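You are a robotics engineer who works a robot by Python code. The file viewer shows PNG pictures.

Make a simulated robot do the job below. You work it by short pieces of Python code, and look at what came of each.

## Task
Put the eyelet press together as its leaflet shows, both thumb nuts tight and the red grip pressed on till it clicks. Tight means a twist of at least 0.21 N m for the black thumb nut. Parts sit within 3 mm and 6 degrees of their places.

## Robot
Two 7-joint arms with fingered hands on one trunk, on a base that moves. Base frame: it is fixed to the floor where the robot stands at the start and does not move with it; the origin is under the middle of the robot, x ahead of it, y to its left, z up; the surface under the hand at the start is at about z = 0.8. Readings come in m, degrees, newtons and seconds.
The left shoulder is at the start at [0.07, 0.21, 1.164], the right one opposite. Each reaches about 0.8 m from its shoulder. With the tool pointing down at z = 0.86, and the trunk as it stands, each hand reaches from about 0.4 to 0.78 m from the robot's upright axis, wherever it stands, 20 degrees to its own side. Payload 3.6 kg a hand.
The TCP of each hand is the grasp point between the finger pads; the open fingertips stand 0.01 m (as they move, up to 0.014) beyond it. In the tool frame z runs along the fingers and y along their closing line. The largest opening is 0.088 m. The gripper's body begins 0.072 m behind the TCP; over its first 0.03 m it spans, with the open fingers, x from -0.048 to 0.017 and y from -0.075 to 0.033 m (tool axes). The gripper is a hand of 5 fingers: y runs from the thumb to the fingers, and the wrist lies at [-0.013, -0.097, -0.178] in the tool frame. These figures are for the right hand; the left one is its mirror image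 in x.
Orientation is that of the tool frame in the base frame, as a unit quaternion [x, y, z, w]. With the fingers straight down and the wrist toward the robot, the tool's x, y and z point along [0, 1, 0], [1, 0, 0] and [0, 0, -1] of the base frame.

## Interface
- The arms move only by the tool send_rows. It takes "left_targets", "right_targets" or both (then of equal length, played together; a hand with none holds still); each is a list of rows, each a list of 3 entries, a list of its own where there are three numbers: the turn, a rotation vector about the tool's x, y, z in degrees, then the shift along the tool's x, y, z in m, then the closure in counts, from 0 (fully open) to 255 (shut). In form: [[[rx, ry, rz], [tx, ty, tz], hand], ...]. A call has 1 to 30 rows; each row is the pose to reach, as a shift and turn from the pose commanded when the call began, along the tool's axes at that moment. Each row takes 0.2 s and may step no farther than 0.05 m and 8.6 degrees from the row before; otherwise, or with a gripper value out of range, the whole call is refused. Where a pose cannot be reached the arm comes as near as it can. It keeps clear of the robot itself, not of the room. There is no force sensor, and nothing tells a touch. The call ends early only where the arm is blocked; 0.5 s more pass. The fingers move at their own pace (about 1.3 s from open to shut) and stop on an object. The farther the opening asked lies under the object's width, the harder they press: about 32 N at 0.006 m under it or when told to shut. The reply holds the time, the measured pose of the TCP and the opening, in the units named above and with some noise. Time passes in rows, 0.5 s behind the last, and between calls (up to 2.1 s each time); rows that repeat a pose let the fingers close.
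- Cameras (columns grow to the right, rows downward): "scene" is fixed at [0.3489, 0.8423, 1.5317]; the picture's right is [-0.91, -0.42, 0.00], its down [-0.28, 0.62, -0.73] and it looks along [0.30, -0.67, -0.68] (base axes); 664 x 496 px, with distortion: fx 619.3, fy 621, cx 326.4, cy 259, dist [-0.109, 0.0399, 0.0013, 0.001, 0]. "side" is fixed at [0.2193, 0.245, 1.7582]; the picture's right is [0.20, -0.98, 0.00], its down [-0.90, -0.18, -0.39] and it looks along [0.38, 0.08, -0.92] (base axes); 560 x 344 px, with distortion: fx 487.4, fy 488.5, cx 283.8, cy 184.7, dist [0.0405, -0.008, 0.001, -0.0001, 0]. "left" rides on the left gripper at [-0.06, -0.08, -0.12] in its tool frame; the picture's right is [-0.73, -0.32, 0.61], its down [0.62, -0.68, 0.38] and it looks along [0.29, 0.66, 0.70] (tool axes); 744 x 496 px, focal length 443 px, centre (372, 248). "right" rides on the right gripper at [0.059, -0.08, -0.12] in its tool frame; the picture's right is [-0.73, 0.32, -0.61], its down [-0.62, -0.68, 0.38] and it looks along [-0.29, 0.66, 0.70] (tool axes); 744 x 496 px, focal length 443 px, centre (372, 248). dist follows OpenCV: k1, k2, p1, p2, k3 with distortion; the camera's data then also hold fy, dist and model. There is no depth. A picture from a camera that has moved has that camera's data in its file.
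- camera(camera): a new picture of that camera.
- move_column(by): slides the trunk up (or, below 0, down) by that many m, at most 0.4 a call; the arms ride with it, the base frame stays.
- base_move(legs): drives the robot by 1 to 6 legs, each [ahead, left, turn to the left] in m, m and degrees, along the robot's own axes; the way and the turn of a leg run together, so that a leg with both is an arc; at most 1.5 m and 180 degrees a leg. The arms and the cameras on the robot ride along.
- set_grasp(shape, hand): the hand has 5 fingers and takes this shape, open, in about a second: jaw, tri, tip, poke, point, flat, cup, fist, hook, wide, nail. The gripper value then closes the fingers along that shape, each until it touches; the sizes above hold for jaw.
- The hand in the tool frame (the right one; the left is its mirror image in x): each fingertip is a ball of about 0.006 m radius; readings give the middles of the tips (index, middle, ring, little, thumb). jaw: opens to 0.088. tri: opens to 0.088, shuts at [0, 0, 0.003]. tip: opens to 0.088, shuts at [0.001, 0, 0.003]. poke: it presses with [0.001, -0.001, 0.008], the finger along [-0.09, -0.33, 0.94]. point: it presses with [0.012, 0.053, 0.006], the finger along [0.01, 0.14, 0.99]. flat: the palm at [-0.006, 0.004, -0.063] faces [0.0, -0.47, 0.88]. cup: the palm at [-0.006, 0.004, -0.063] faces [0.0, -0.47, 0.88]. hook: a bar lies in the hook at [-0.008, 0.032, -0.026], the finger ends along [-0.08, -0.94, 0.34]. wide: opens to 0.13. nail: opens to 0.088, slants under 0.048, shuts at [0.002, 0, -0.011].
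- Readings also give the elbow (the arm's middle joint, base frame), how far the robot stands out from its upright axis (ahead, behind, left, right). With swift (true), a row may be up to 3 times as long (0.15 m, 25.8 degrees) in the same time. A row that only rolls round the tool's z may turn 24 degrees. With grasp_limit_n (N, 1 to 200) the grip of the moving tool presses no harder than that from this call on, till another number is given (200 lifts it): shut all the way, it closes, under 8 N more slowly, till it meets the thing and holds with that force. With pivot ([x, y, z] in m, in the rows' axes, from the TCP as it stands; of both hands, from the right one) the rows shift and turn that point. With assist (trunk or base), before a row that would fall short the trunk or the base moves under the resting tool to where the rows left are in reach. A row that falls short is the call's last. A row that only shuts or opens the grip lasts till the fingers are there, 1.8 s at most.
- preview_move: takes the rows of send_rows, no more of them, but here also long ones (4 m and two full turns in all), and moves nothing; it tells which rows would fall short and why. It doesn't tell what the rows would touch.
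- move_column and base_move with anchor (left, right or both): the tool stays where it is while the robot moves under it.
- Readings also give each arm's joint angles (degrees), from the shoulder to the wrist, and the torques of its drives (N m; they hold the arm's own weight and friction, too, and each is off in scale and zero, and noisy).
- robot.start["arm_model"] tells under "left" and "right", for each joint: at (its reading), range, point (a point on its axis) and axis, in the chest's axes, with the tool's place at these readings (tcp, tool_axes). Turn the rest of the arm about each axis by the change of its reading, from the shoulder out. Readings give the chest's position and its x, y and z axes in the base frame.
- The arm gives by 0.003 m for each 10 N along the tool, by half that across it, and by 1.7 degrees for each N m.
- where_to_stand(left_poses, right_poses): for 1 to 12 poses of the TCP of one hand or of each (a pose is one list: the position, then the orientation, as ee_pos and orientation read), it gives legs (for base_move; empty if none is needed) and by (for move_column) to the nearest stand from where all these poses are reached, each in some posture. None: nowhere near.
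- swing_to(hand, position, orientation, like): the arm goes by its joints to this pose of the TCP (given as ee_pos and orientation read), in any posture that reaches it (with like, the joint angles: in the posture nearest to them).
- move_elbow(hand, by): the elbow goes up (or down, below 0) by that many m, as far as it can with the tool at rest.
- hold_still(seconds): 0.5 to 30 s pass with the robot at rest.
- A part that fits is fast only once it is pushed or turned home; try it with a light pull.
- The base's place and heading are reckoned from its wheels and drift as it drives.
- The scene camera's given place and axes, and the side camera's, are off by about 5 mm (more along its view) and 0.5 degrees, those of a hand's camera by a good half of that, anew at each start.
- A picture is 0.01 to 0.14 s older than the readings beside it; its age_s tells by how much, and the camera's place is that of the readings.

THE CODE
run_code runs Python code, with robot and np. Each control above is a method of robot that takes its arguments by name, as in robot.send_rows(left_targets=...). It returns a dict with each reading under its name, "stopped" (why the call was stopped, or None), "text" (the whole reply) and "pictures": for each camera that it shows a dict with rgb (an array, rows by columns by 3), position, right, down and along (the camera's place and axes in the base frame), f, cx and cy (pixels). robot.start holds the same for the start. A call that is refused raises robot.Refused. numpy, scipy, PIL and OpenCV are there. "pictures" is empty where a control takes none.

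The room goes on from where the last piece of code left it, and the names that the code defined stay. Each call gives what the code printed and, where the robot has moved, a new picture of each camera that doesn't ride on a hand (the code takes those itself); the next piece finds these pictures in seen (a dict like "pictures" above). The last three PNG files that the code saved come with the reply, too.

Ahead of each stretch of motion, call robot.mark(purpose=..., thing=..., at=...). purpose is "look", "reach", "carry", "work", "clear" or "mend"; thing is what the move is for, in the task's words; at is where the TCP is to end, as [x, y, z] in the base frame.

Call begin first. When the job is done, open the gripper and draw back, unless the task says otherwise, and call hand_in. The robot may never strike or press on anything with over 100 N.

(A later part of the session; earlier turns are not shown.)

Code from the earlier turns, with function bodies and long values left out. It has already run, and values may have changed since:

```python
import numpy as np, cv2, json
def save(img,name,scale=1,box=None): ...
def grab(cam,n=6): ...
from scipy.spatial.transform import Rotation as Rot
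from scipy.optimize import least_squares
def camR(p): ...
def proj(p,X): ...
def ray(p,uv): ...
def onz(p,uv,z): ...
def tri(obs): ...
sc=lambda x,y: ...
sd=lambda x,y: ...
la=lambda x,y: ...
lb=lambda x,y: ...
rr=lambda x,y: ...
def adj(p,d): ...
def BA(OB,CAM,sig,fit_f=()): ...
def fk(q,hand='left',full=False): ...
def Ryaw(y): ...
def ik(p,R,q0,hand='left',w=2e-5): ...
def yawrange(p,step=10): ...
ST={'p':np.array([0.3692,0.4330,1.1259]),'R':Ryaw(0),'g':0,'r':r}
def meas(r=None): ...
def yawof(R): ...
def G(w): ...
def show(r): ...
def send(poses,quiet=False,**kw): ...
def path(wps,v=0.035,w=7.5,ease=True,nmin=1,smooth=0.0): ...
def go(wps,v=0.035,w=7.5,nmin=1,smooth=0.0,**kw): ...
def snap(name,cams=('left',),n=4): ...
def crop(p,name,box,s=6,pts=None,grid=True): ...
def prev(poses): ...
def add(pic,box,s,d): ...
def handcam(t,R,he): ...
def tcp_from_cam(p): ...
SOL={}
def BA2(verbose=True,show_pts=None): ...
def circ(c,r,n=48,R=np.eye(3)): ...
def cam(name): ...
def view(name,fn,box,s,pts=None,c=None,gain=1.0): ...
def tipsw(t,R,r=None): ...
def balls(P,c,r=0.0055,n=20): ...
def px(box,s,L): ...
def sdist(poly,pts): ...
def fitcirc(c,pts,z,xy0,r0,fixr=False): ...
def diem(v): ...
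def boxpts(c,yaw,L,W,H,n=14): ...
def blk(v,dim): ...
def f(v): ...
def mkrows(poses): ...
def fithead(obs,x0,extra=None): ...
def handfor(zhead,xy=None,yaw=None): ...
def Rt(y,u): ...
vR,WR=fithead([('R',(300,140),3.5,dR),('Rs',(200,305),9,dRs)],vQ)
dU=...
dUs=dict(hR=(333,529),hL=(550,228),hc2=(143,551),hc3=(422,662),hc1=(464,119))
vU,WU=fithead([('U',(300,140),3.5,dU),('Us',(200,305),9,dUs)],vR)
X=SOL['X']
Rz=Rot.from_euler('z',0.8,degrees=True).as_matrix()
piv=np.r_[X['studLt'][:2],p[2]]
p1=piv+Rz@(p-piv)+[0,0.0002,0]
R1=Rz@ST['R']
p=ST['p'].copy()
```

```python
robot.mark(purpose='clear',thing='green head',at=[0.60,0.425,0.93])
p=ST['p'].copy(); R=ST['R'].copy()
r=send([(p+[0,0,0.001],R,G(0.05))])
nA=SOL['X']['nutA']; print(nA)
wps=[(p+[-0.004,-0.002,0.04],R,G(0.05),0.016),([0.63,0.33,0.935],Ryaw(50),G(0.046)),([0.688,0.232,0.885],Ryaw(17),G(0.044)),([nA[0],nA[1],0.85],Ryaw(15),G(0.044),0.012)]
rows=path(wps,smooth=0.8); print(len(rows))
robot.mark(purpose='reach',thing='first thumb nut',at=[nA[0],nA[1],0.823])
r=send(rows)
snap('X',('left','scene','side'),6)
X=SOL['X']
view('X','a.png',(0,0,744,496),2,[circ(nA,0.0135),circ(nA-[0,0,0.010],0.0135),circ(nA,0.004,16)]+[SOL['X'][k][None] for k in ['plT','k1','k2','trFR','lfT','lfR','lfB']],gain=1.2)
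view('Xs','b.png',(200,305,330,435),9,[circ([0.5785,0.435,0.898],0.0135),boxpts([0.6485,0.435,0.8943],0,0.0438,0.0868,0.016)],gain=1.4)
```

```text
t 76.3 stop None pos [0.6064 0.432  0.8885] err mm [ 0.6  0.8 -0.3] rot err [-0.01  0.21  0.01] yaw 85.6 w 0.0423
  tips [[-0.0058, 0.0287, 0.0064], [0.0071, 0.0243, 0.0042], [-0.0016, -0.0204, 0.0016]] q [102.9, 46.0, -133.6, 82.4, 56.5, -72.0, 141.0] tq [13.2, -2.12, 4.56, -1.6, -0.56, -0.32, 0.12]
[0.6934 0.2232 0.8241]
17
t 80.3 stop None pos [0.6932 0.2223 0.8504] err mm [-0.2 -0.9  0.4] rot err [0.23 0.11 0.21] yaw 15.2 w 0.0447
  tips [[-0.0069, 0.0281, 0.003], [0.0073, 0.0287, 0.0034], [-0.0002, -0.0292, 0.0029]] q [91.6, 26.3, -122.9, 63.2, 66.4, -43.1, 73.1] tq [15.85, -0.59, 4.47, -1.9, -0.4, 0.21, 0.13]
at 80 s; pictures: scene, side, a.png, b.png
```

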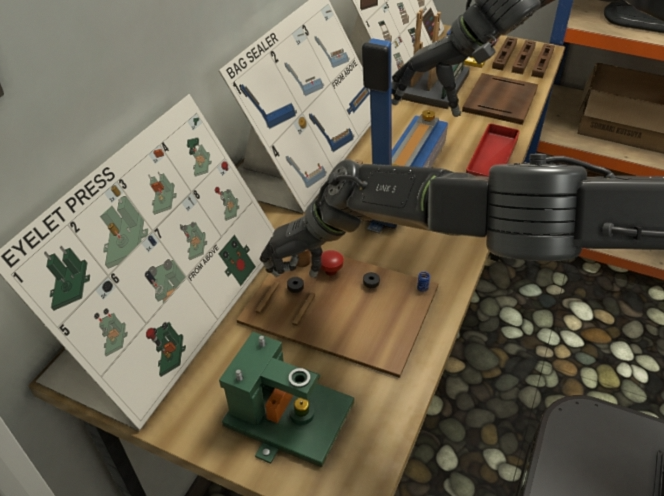

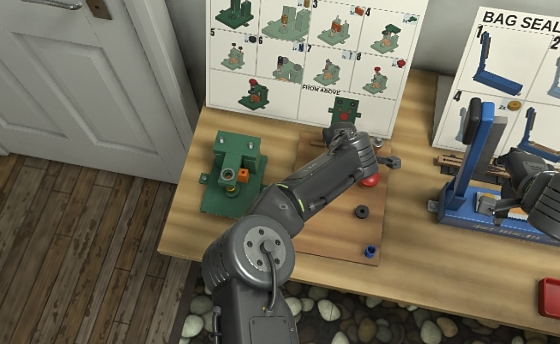

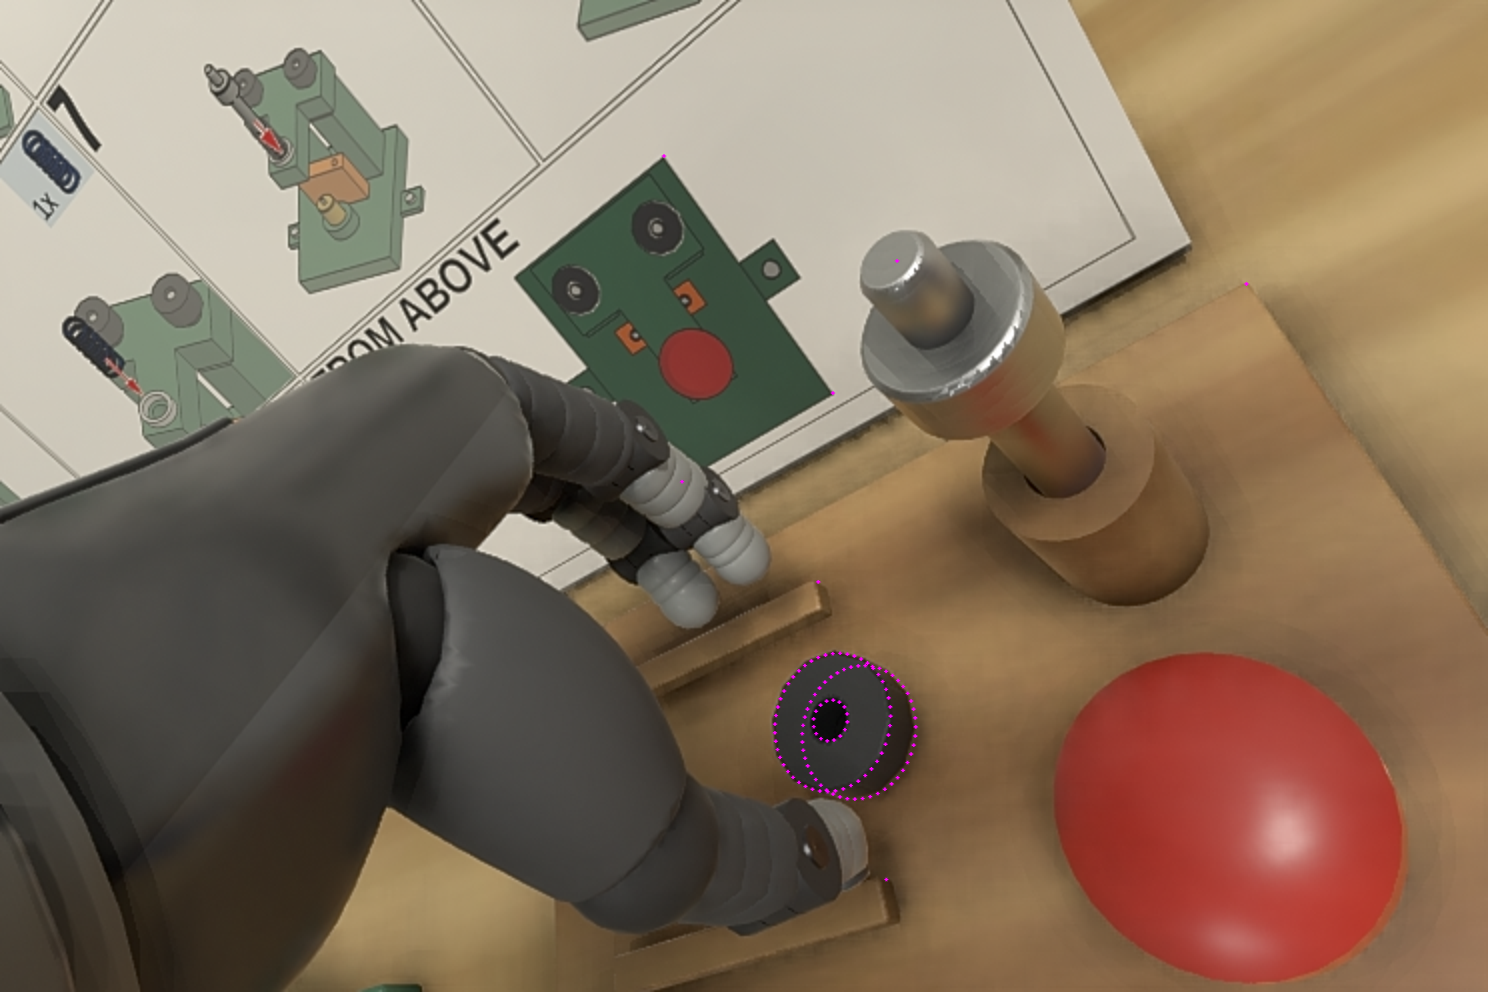

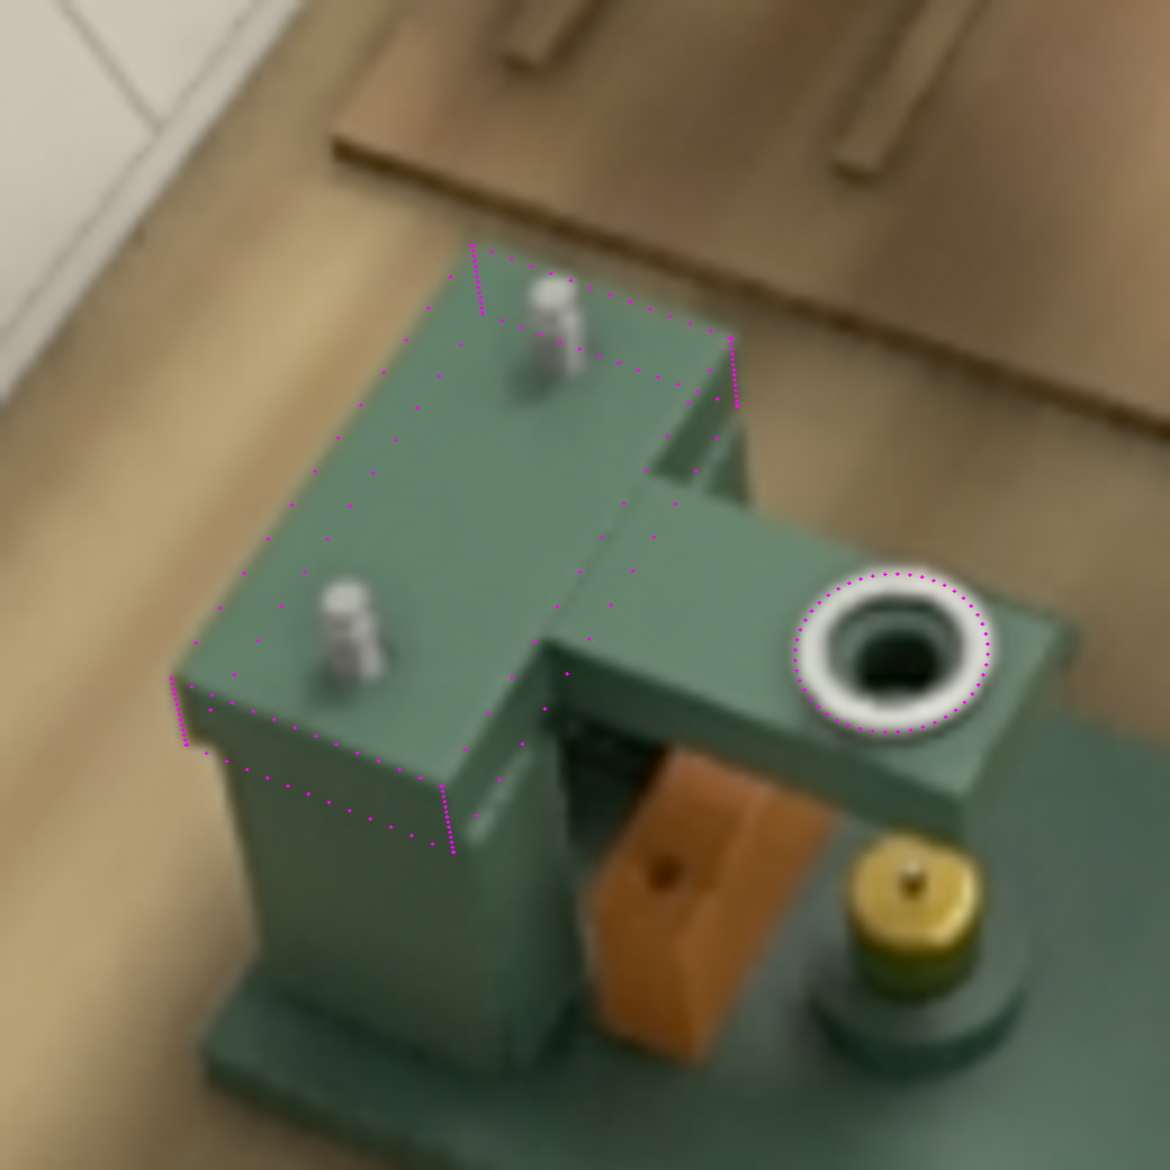

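```python
add('X',(0,0),2,dict(nutA=(829,720),plT=(893,261),trFR=(1247,284),lfT=(664,158),lfR=(833,394),lfn1=(657,228),lfn2=(576,290),lfsR=(771,269),lfL=(514,276)))
R=Ryaw(15); pg=np.r_[nA[:2],0.8225]+R@[0,0.0006,0]+[0,0.0003,0]
rows=path([(pg,R,G(0.037))],v=0.008)
rows+=[(pg,R,255)]
r=send(rows,grasp_limit_n=12)
snap('Y',('left',))
view('Y','a.png',(300,240,480,440),6,[circ(nA,0.0135),circ(nA-[0,0,0.010],0.0135),circ(nA,0.004,16)],gain=1.8)
```

```text
t 83.4 stop None pos [0.6948 0.2247 0.8236] err mm [0.8 1.1 1.1] rot err [ 0.25 -0.05  0.21] yaw 15.2 w 0.0193
  tips [[-0.0073, 0.0151, 0.0026], [0.0069, 0.0151, 0.003], [0.0007, -0.0181, 0.0018]] q [87.8, 24.7, -122.5, 59.1, 65.1, -40.7, 73.2] tq [16.52, 0.05, 4.23, -1.7, -0.3, 0.11, 0.1]
at 83 s; pictures: scene, side, a.png
```

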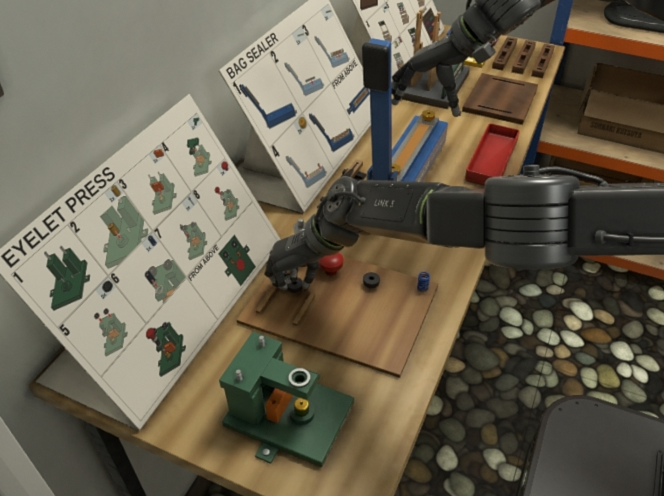

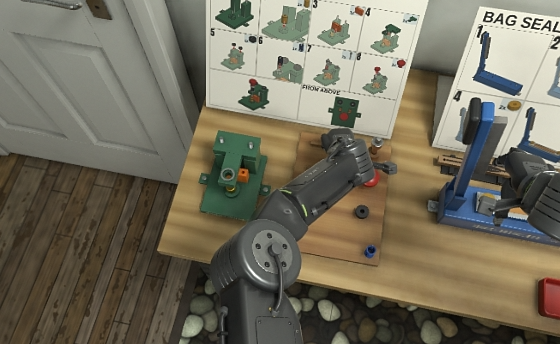

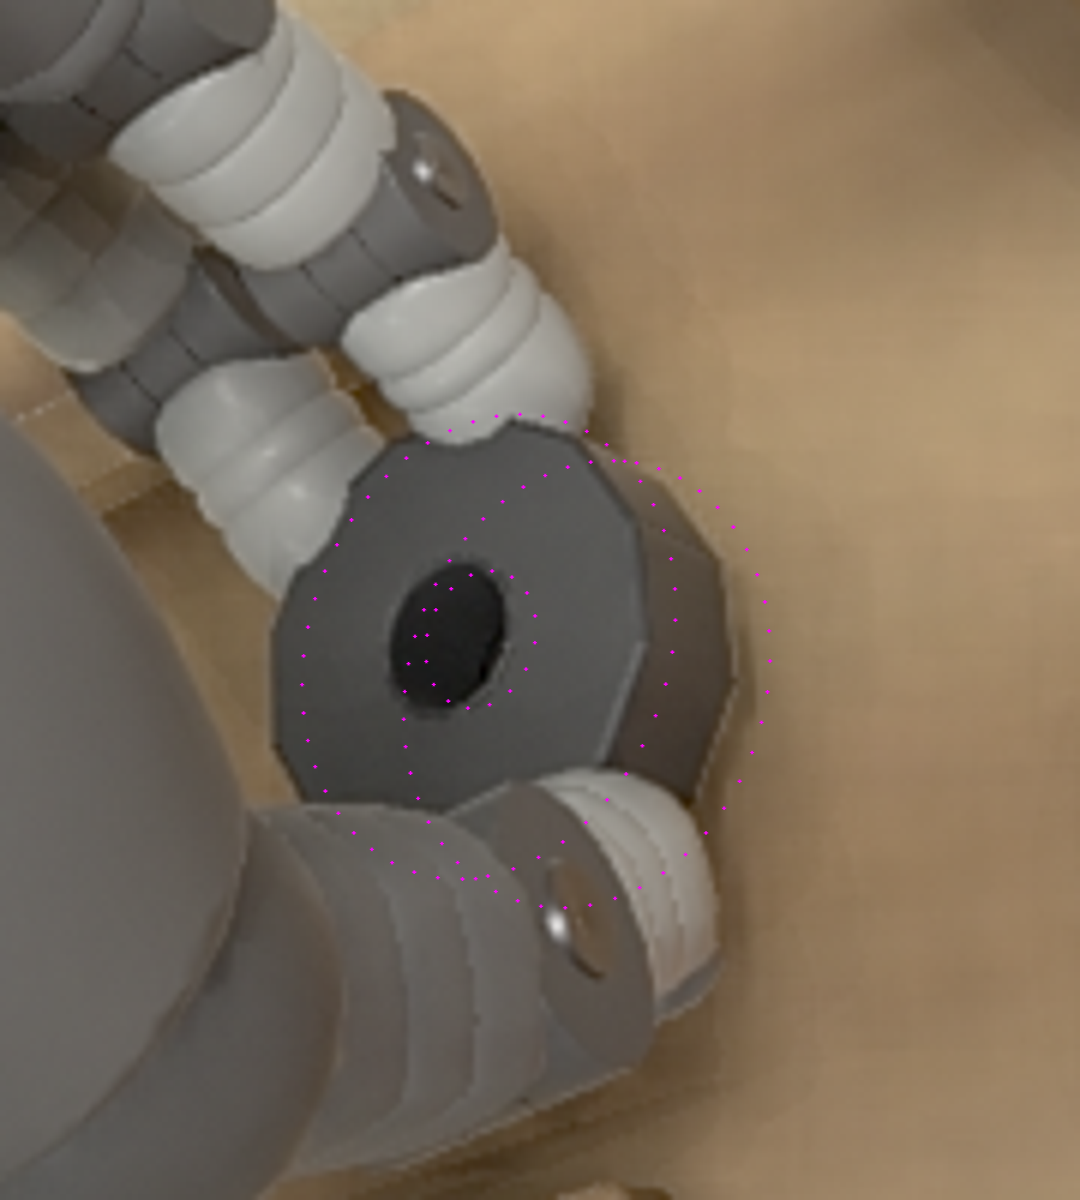

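```python
robot.mark(purpose='carry',thing='first thumb nut',at=[0.6478,0.4052,0.922])
p=ST['p'].copy(); sR=SOL['X']['studRt']; sL=SOL['X']['studLt']
wps=[(p+[-0.002,0.004,0.045],Ryaw(15),255,0.018),([0.662,0.33,0.94],Ryaw(60),255),([sR[0],sR[1],0.945],Ryaw(85),255,0.025),([sR[0],sR[1]+0.0005,0.930],Ryaw(85),255,0.005)]
rows=path(wps,smooth=0.8); print(len(rows))
pv=robot.preview_move(left_targets=mkrows(rows)); print(pv['text'])
if 'every row' in pv['text']:
    r=send(rows)
    snap('Z',('left','scene'),6)
    view('Z','a.png',(0,0,744,496),2,[sR[None],sL[None]],gain=1.3)
    view('Z','b.png',(300,240,480,440),6,gain=1.8)
    view('Zs','c.png',(200,280,330,410),9,gain=1.6)
```

```text
16
every row is in reach
left fingertips at the last pose, as now bent (base frame): [[0.656, 0.419, 0.927], [0.641, 0.421, 0.927], [0.626, 0.402, 0.981], [0.617, 0.401, 0.986], [0.646, 0.388, 0.928]]
t 87.1 stop None pos [0.6477 0.4058 0.9314] err mm [-0.1  0.1  1.4] rot err [ 0.12  0.22 -0.16] yaw 84.8 w 0.0189
  tips [[-0.0073, 0.0151, 0.0026], [0.0069, 0.0151, 0.003], [0.0007, -0.0181, 0.0018]] q [98.9, 31.0, -125.6, 51.0, 79.2, -80.3, 107.5] tq [15.98, -0.55, 3.52, -2.23, -0.5, -0.17, 0.1]
at 87 s; pictures: scene, side, a.png, b.png, c.png
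```

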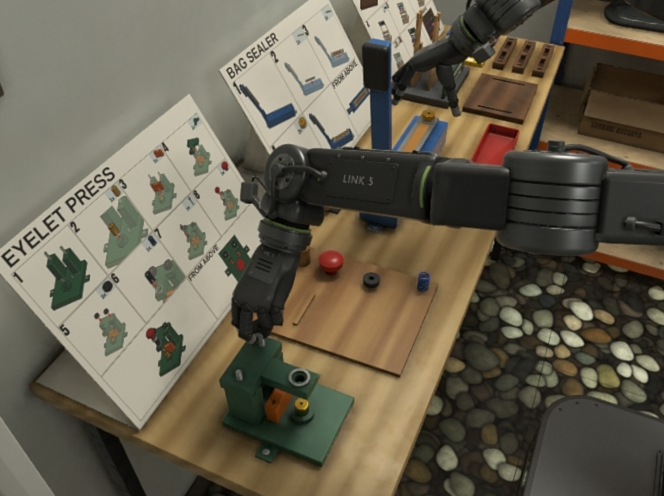

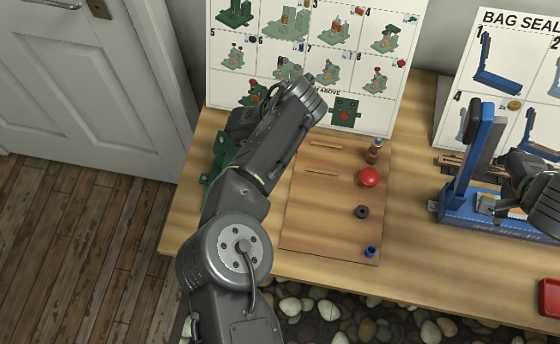

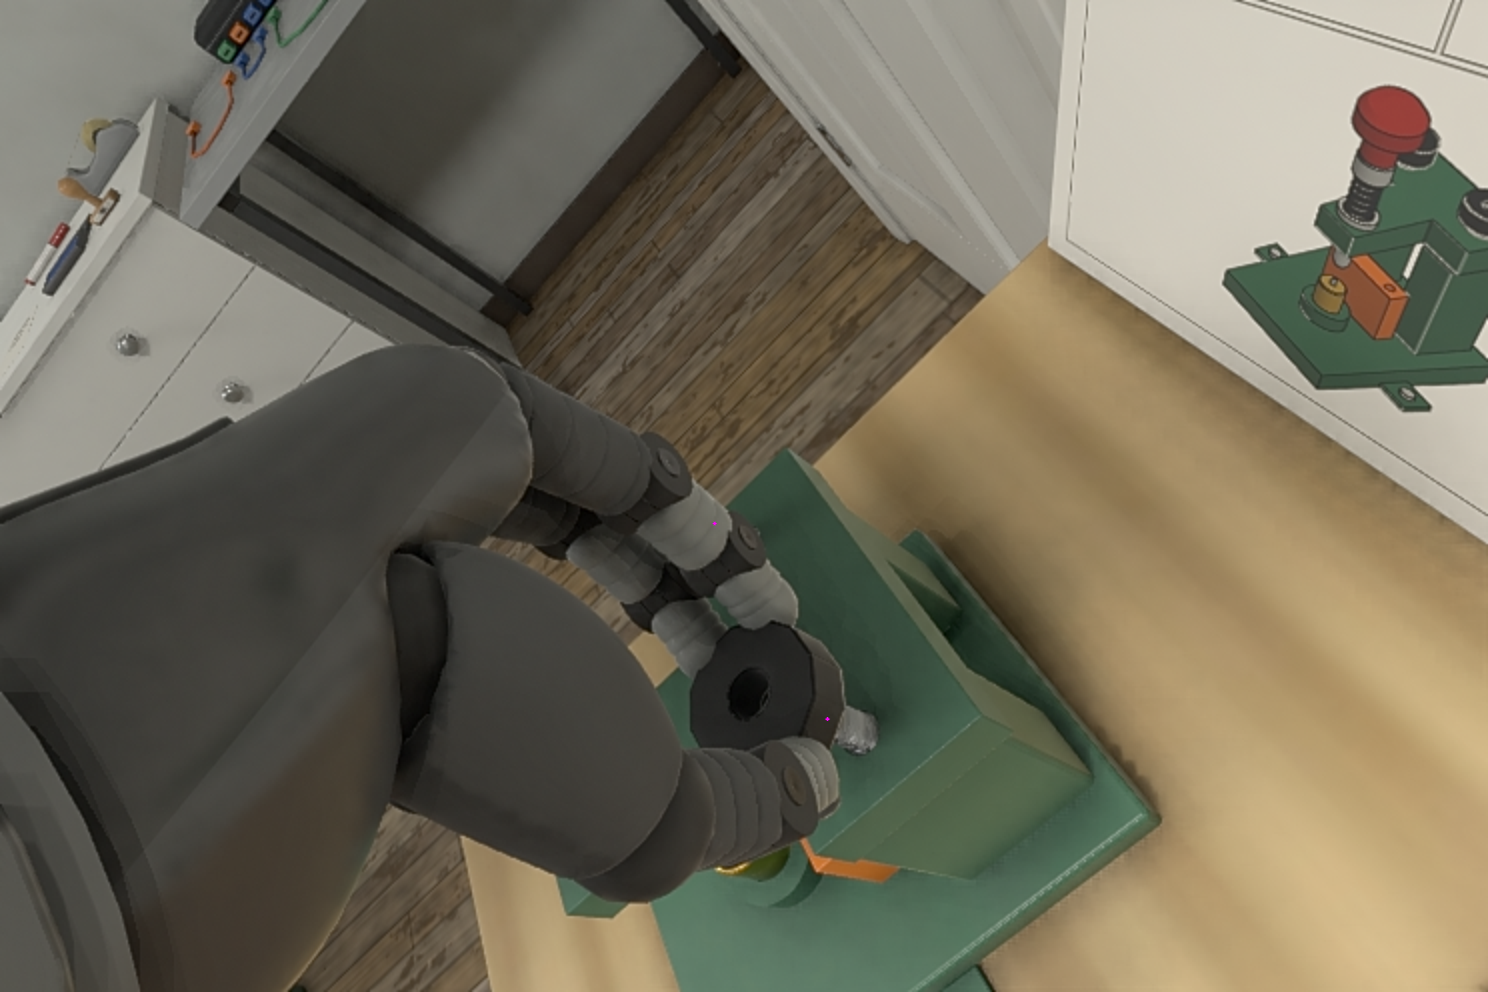

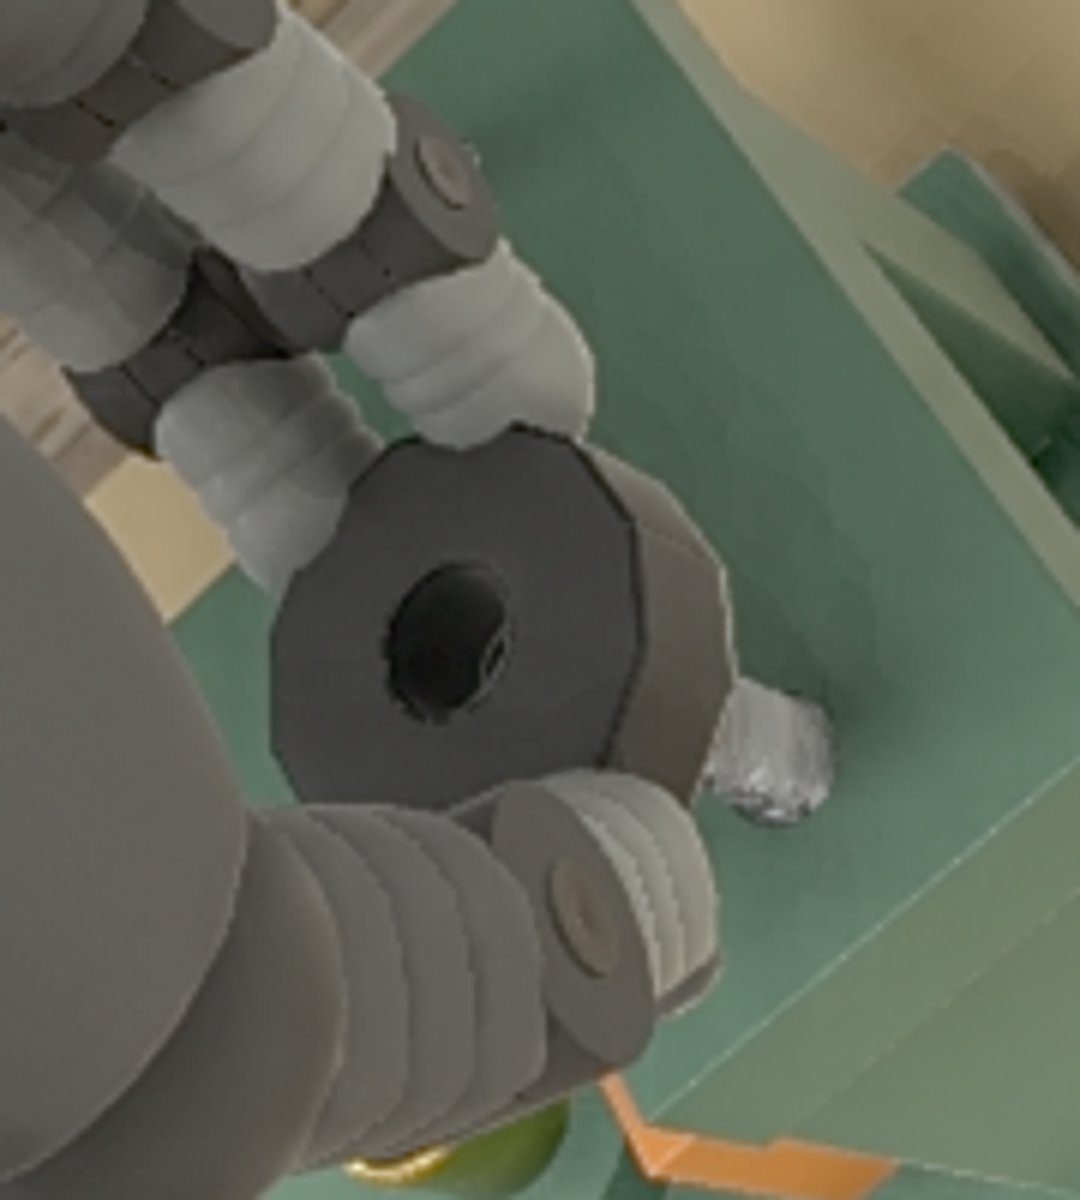

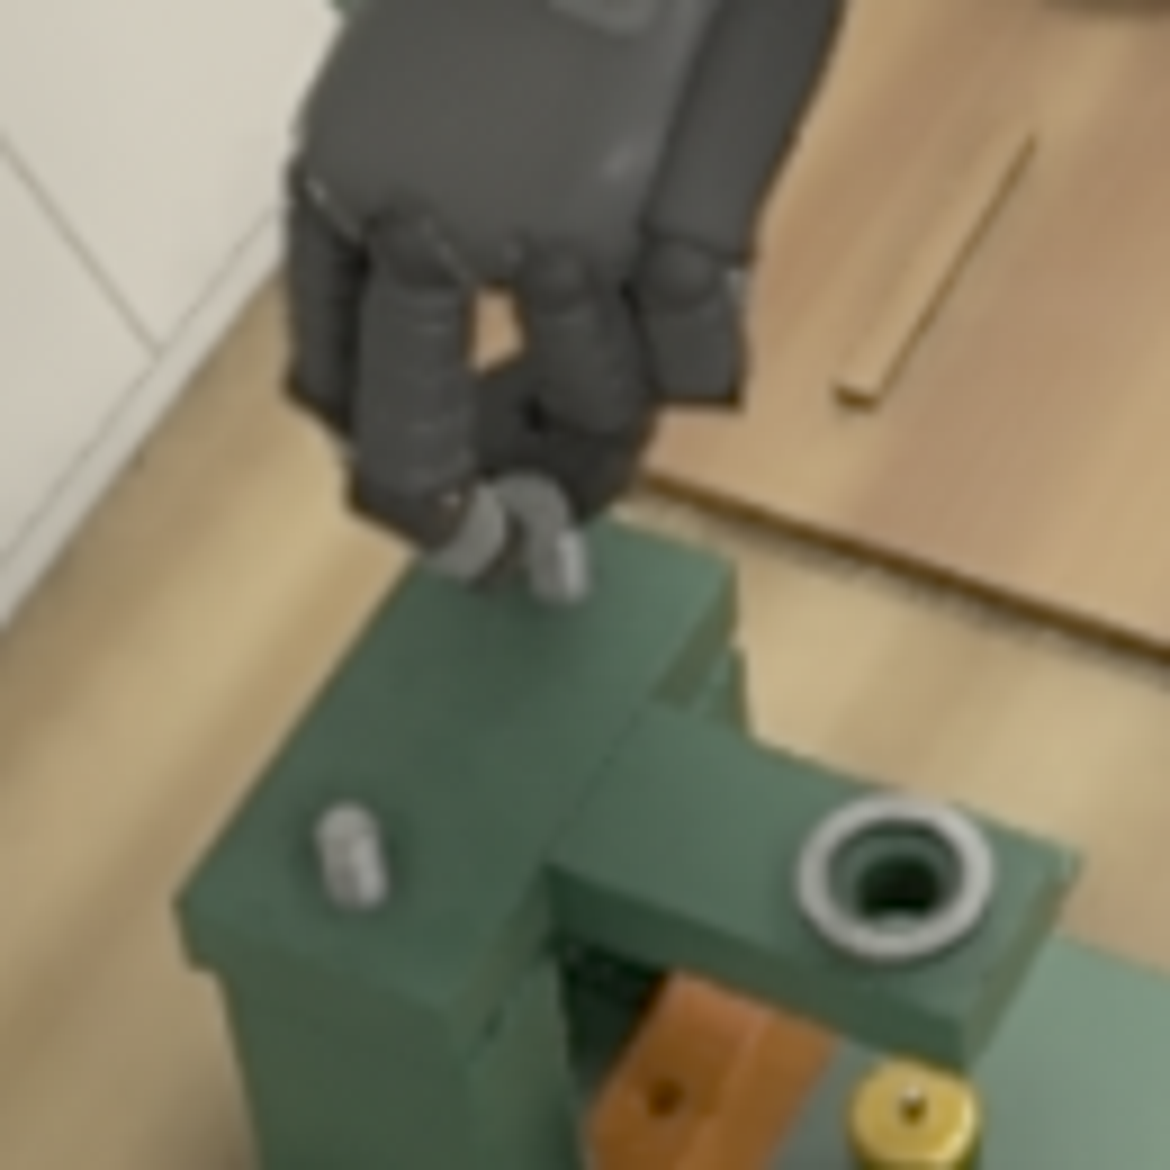

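```python
add('W',(300,140),3.5,dict(studLt=(413,197),studRt=(733,560),sR=(488,963),so1=(585,994),so2=(467,1068),lfc=(1006,7)))
add('Z',(0,0),2,dict(lfc=(1067,239),so2=(815,871)))
BA2(verbose=False,show_pts=['studLt','studRt','nutA','plT']); print(SOL['d']['Z'])
X=SOL['X']; sR=X['studRt']; sL=X['studLt']
def nutverts(v,dz=0,r=None):
    a=v[5]+np.arange(12)*np.pi/6; r=v[6] if r is None else r
    return np.stack([r*np.cos(a),r*np.sin(a),0*a+dz],1)@Rot.from_rotvec([v[3],v[4],0]).as_matrix().T+v[:3]
def fitnut(c,hole,topv,botv,z,sz=0.0004,rn=0.0135,sr=0.0003):
    c0=onz(c,hole,z); best=None
    for a0 in np.radians([0,10,20]):
        def f(v):
            T=proj(c,nutverts(v)); B=proj(c,nutverts(v,-0.010)); r=[(proj(c,v[:3])[0]-hole)/0.3]
            for P,L in ((T,topv),(B,botv)):
                for u in L: d=P-u; r.append(d[np.argmin((d*d).sum(1))]/0.4)
            return np.r_[np.concatenate(r),(v[2]-z)/sz,(v[6]-rn)/sr,v[3:5]/0.1]
        s=least_squares(f,np.r_[c0,0,0,a0,rn],x_scale=[.001]*3+[.02]*3+[.001],loss='soft_l1')
        if best is None or s.cost<best.cost: best=s
    v=best.x; print('top',v[:3],'tilt',np.round(np.degrees(v[3:5]),1),'ang',round(np.degrees(v[5])%30,1),'r',round(v[6],4),'res',np.round(best.fun,1))
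    return v
bx=(300,240); cZ=cam('Z'); t,R=cZ['tcp']
v=fitnut(cZ,px(bx,6,[(447,642)])[0],px(bx,6,[(515,424),(582,443),(634,523),(642,643),(607,760),(272,752),(272,632)]),px(bx,6,[(721,568),(735,683),(665,480)]),t[2]+0.0005)
nb=v[:3]+Rot.from_rotvec([v[3],v[4],0]).as_matrix()@[0,0,-0.016]; print('bottom',nb,'stud',sR,'tcp',t,'in tool',R.T@(v[:3]-t))
view('Z','b.png',(300,240,480,440),6,[nutverts(v),nutverts(v,-0.01),circ(v[:3],0.0042,24),circ(np.r_[sR[:2],0.8943],0.0043,24)],gain=1.8)
view('Zs','c.png',(235,315,285,360),20,[circ(v[:3],0.0135),circ(v[:3]-[0,0,0.01],0.0135),circ(nb,0.0095),circ(sR,0.004,16)],gain=1.8)
```

```text
he [-4.7433  0.1893 -2.6121] [ 0.1803  0.0816 -0.4055]
studLt [0.6475 0.465  0.908 ] {}
studRt [0.6476 0.4053 0.9078] {'A': [-0.9, -0.3]}
studRb [0.6478 0.4054 0.8778] {'A': [1.2, -0.1], 'R': [-0.8, 0.0]}
hc4 [0.5677 0.2914 0.8255] {'A': [0.0, 0.8]}
nutA [0.6934 0.2234 0.8239] {}
die [0.6893 0.2863 0.8388] {'S0': [-0.3, -1.0]}
trFL [0.7473 0.3205 0.8083] {'A': [0.1, 0.8]}
trFR [0.7525 0.1218 0.8081] {'G': [0.8, 0.1]}
plT [0.712  0.1598 0.9004] {}
lfL [0.809  0.2595 0.8755] {'X': [0.1, 0.8]}
o2 [0.4958 0.1736 0.8412] {'D0': [0.1, 0.8]}
o4 [0.5518 0.1709 0.8421] {'D0': [-0.8, -0.5]}
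[ 0.0003 -0.001  -0.0002 -0.0006 -0.0005 -0.0004]
top [0.6472 0.4042 0.9317] tilt [0.7 2.1] ang 19.9 r 0.0136 res [  1.4  -1.7 -13.1  -3.6  -3.7  -0.7   0.    0.    1.9  -0.2  -1.6   2.1   1.2  -1.5  -0.1   1.5   0.5   0.6   0.5   0.6  -1.6   4.   -0.1   0.4   0.1   0.4]
bottom [0.6467 0.4044 0.9157] stud [0.6476 0.4053 0.9078] tcp [0.648  0.4048 0.9312] in tool [ 0.0007 -0.0006 -0.0005]
at 87 s; pictures: b.png, c.png
```

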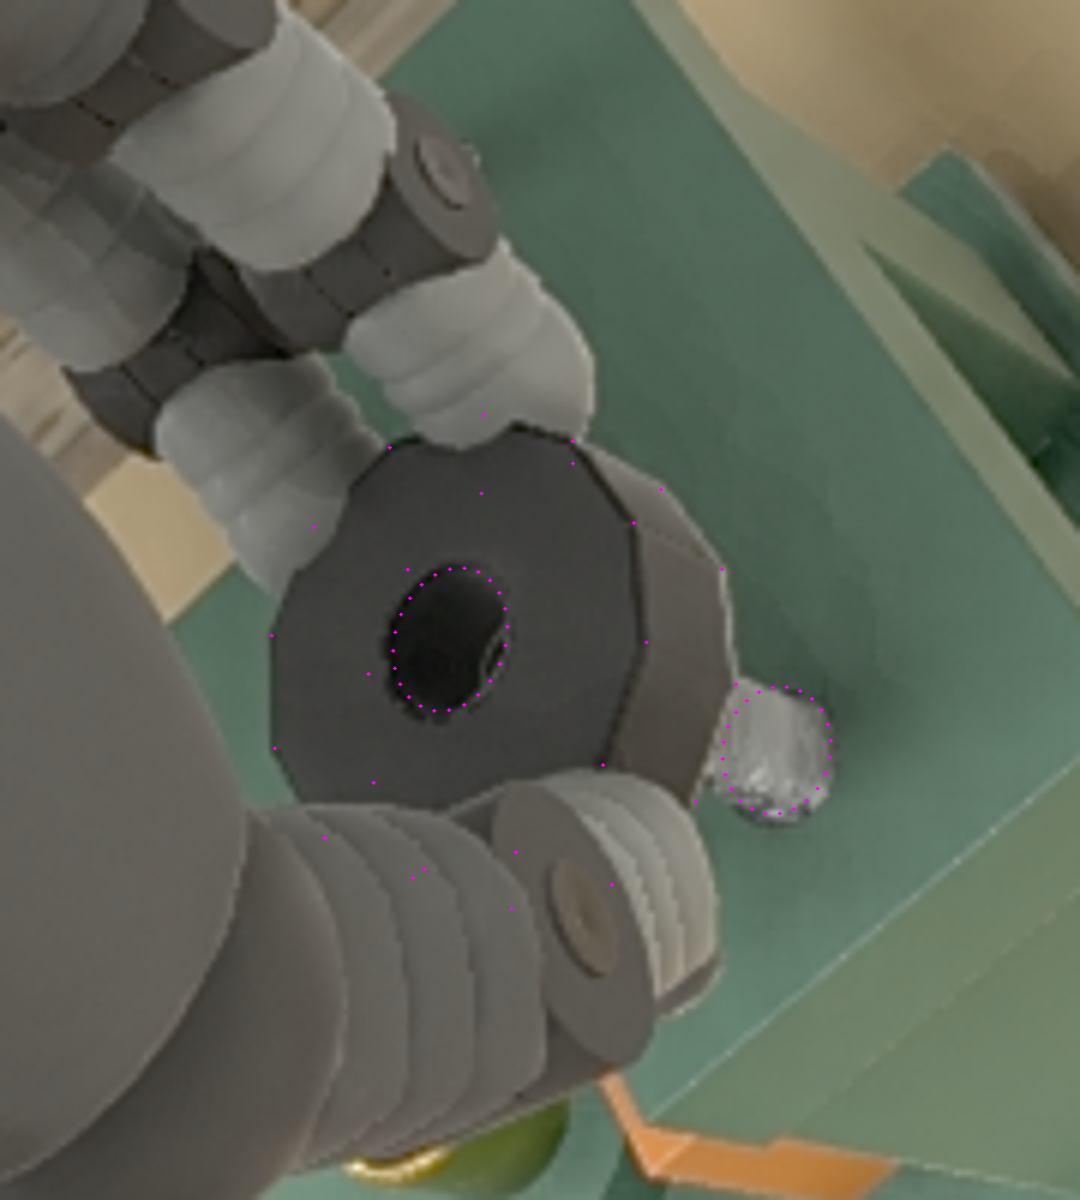

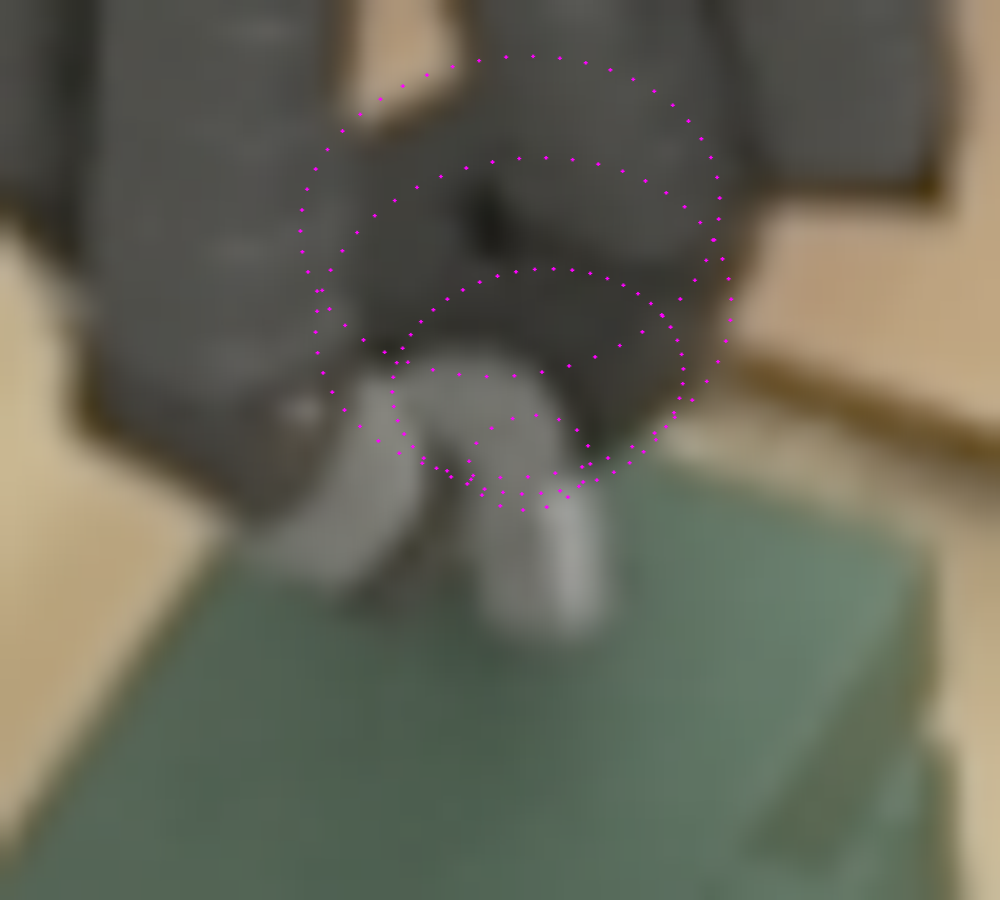

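```python
r=go([([0.6481,0.4061,0.926],Ryaw(85),255,0.002),([0.6481,0.4061,0.9195],Ryaw(85),255,0.002)])
snap('Z1',('left',),4)
view('Z1','b.png',(300,240,480,440),6,[nutverts(v)-t+meas()[0],circ(np.r_[sR[:2],0.8943],0.0043,24)],gain=1.8)
```

```text
t 88.8 stop None pos [0.649  0.4053 0.9211] err mm [ 0.9 -0.8  1.6] rot err [ 0.12  0.22 -0.16] yaw 84.8 w 0.0186
  tips [[-0.0073, 0.0151, 0.0026], [0.0081, 0.0147, 0.0037], [0.0007, -0.0181, 0.0018]] q [97.5, 30.8, -125.4, 50.3, 78.8, -79.4, 107.8] tq [15.8, -1.04, 3.45, -2.46, -0.54, -0.11, 0.12]
at 89 s; pictures: scene, side, b.png
```

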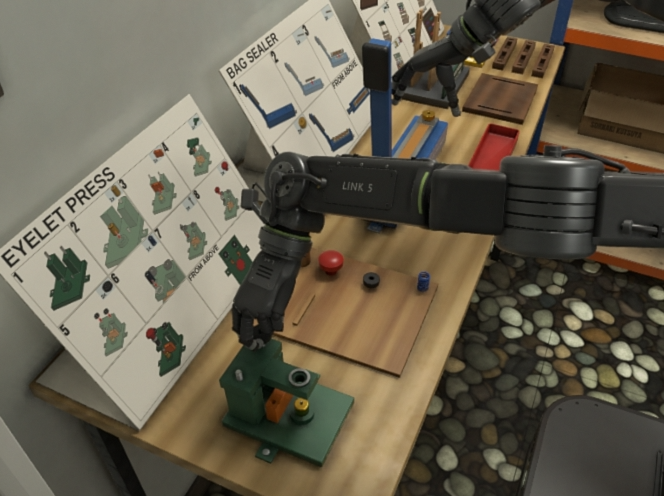

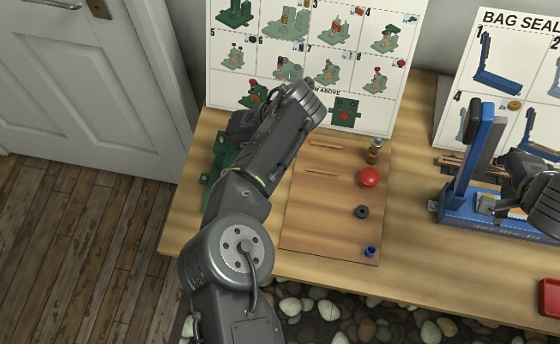

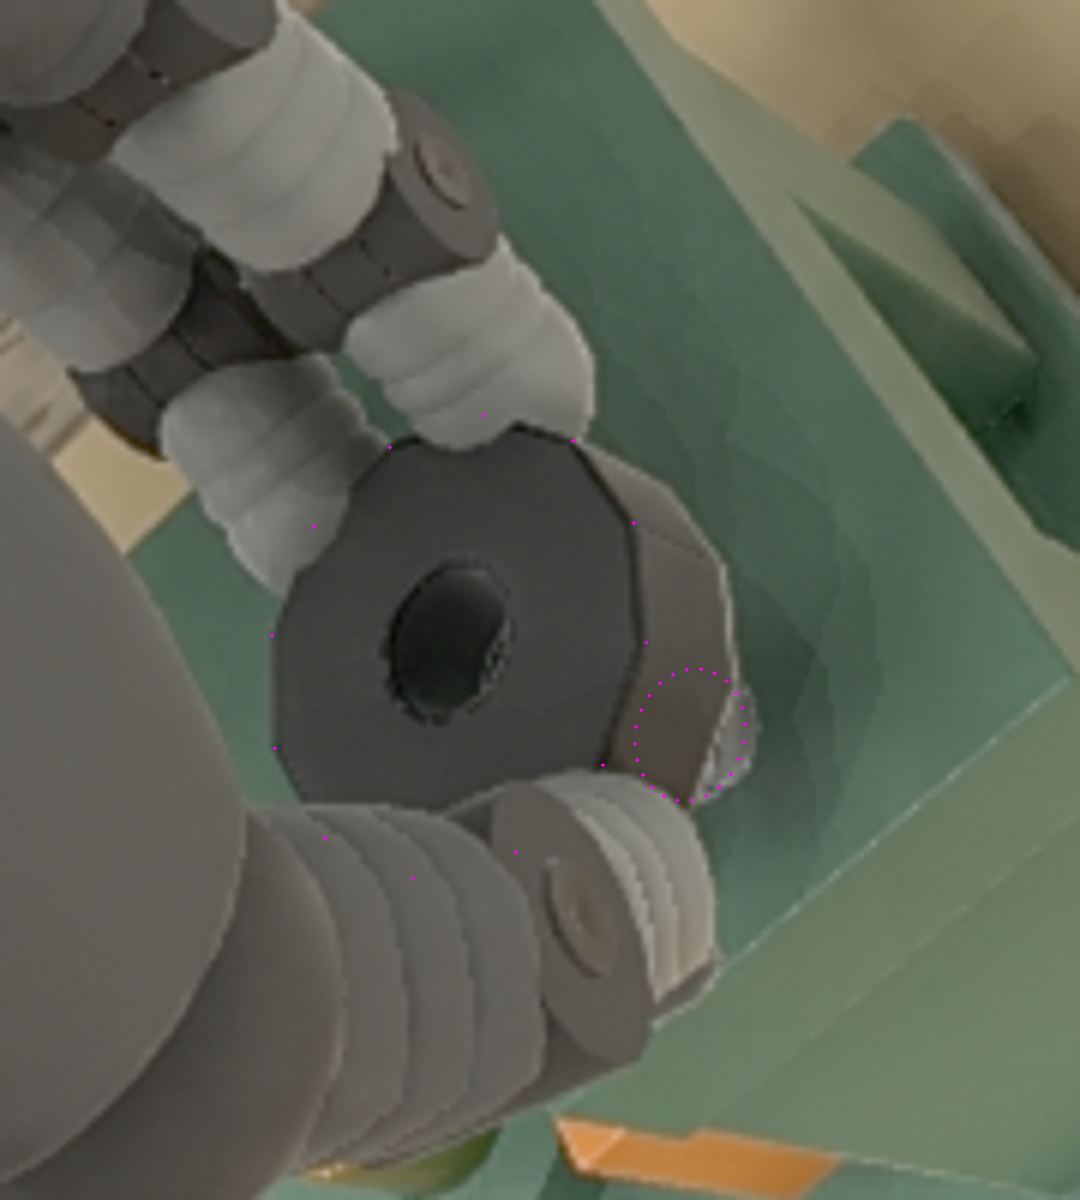

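```python
for z in (0.9165,0.9135,0.9105):
    r=go([([0.6479,0.4061,z],Ryaw(85),255,0.0015)])
    if r['left_joint torques'][4]>-0.3 or meas()[0][2]-z>0.0024: break
snap('Z2',('left',),4)
view('Z2','b.png',(300,240,480,440),6,[nutverts(v)-t+meas()[0],circ(np.r_[sR[:2],0.8943],0.0043,24)],gain=1.8)
```

```text
t 89.9 stop None pos [0.6488 0.4064 0.9157] err mm [ 0.9  0.3 -0.8] rot err [ 0.12  0.22 -0.16] yaw 84.8 w 0.0185
  tips [[-0.0073, 0.0151, 0.0026], [0.0081, 0.0147, 0.0037], [0.0007, -0.0181, 0.0018]] q [97.1, 30.7, -125.3, 50.1, 78.7, -79.1, 107.8] tq [15.53, -0.78, 3.41, -2.52, -0.5, -0.3, 0.04]
t 90.9 stop None pos [0.6498 0.4069 0.9148] err mm [1.9 0.8 1.3] rot err [ 0.12  0.22 -0.16] yaw 84.8 w 0.018
  tips [[-0.0079, 0.0144, 0.0034], [0.0081, 0.0147, 0.0037], [0.0007, -0.0181, 0.0018]] q [96.8, 30.7, -125.3, 50.0, 78.5, -78.9, 108.0] tq [15.32, 0.69, 2.89, -2.84, -0.66, -0.53, 0.01]
t 92.0 stop None pos [0.6485 0.4071 0.9137] err mm [0.6 1.  3.2] rot err [ 0.12  0.11 -0.16] yaw 84.8 w 0.0185
  tips [[-0.0067, 0.013, 0.0027], [0.0079, 0.0155, 0.0033], [0.0007, -0.0181, 0.0018]] q [96.4, 30.4, -125.1, 49.3, 78.5, -78.7, 107.8] tq [12.41, -0.58, 2.66, -1.54, 0.11, -0.3, -0.01]
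at 92 s; pictures: scene, side, b.png
```

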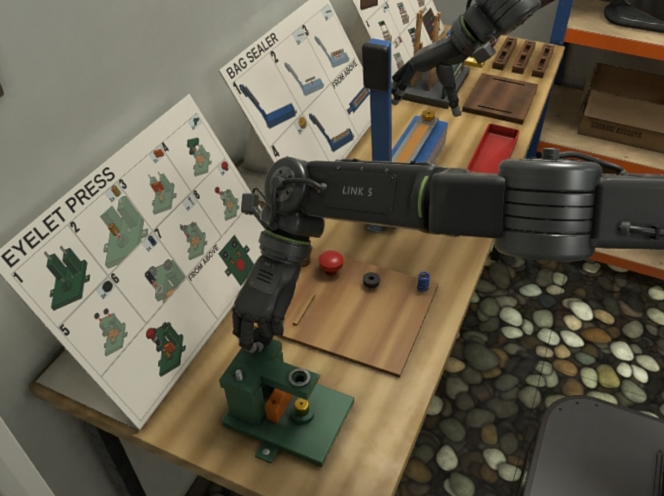

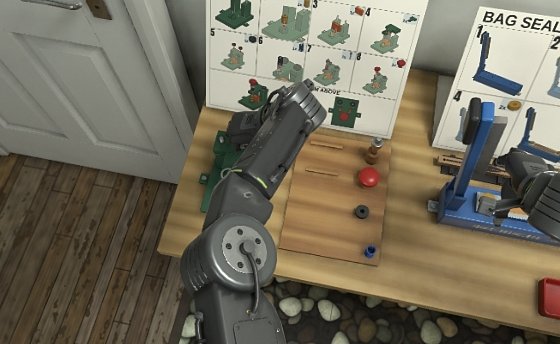

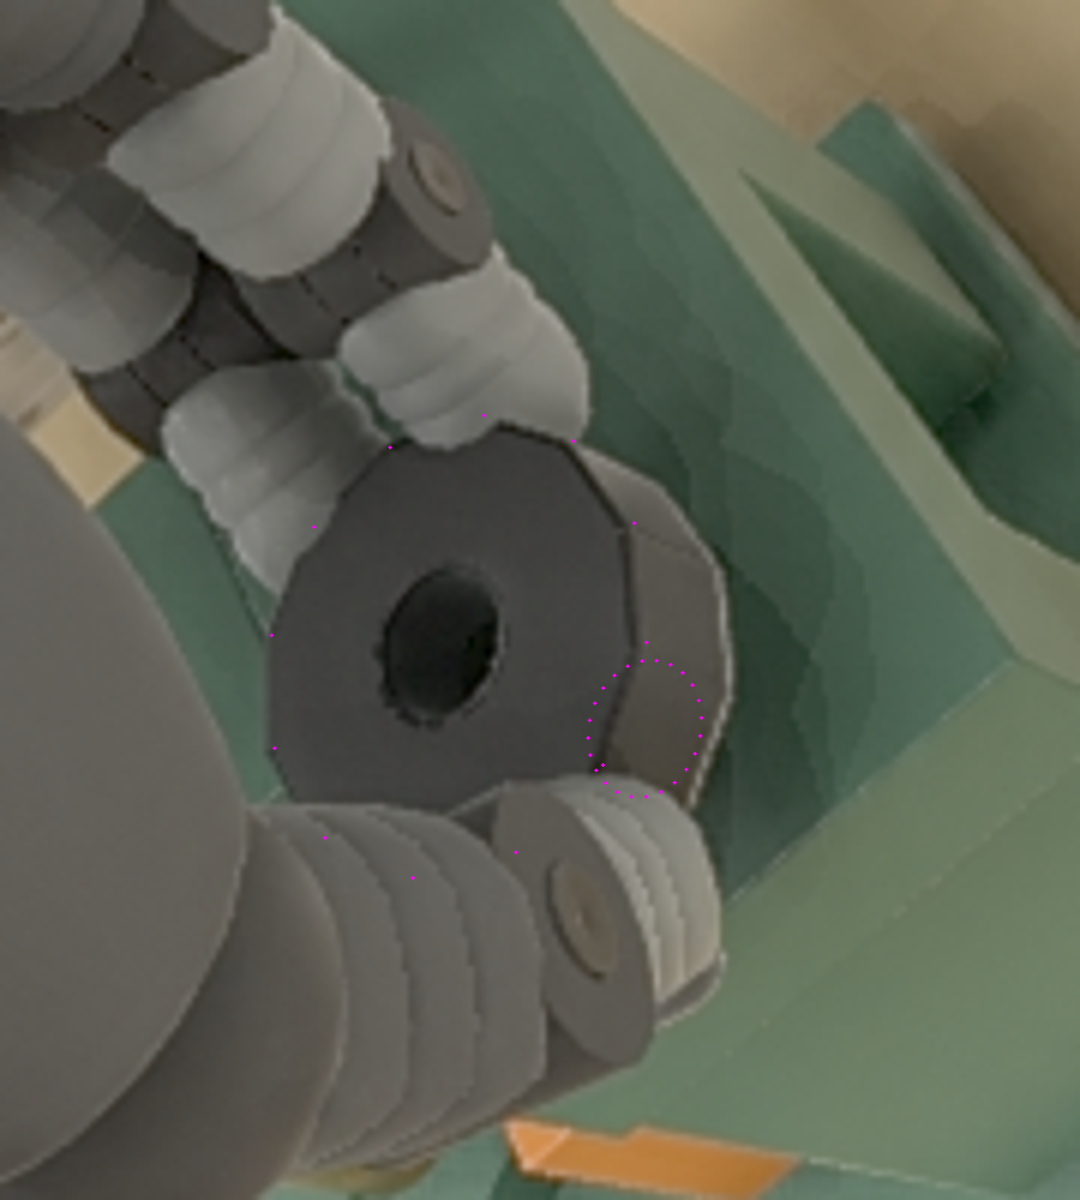

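```python
OFF=np.array([0.0004,-0.0008,0])
def npose(s,y,z,g): R=Ryaw(y); return (np.r_[s[:2],z]-R@OFF,R,g)
def arc(s,y0,y1,z0,z1,g0,g1=None,step=20):
    n=int(np.ceil(abs(y1-y0)/step))+1; wt=np.ones(n); wt[0]=wt[-1]=0.5; u=np.cumsum(wt)/wt.sum(); g1=g0 if g1 is None else g1
    return [npose(s,y0+(y1-y0)*a,z0+(z1-z0)*a,g1) for a in u]
for ye in (-55,-50,-45,-40):
    pv=robot.preview_move(left_targets=mkrows(arc(sR,85,ye,0.912,0.9115,255,step=8))); print(ye,pv['text'][:150])
    if 'every row' in pv['text']: break
robot.mark(purpose='work',thing='first thumb nut',at=[sR[0],sR[1],0.910])
ye=max(ye+5,-45)
rows=arc(sR,85,ye,0.9115,0.9110,255,step=15)
try: r=send(rows)
except robot.Refused as e: print('refused',e)
snap('Z3',('left','scene'),4)
view('Z3','b.png',(300,240,480,440),6,gain=1.8)
```

```text
-55 every row is in reach
left fingertips at the last pose, as now bent (base frame): [[0.649, 0.39, 0.909], [0.663, 0.397, 0.909], [0.663, 0.42, 0.967], 
t 94.7 stop None pos [0.6478 0.4039 0.9131] err mm [-0.  -0.6  2.1] rot err [ 0.15 -0.06  0.18] yaw -44.8 w 0.019
  tips [[-0.0071, 0.0138, 0.0036], [0.0071, 0.0131, 0.003], [-0.0008, -0.0182, 0.0018]] q [81.9, 45.0, -90.0, 36.0, 124.6, -62.4, -64.6] tq [14.16, 1.87, 3.73, -1.16, -0.09, 0.93, -0.14]
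at 95 s; pictures: scene, side, b.png
```

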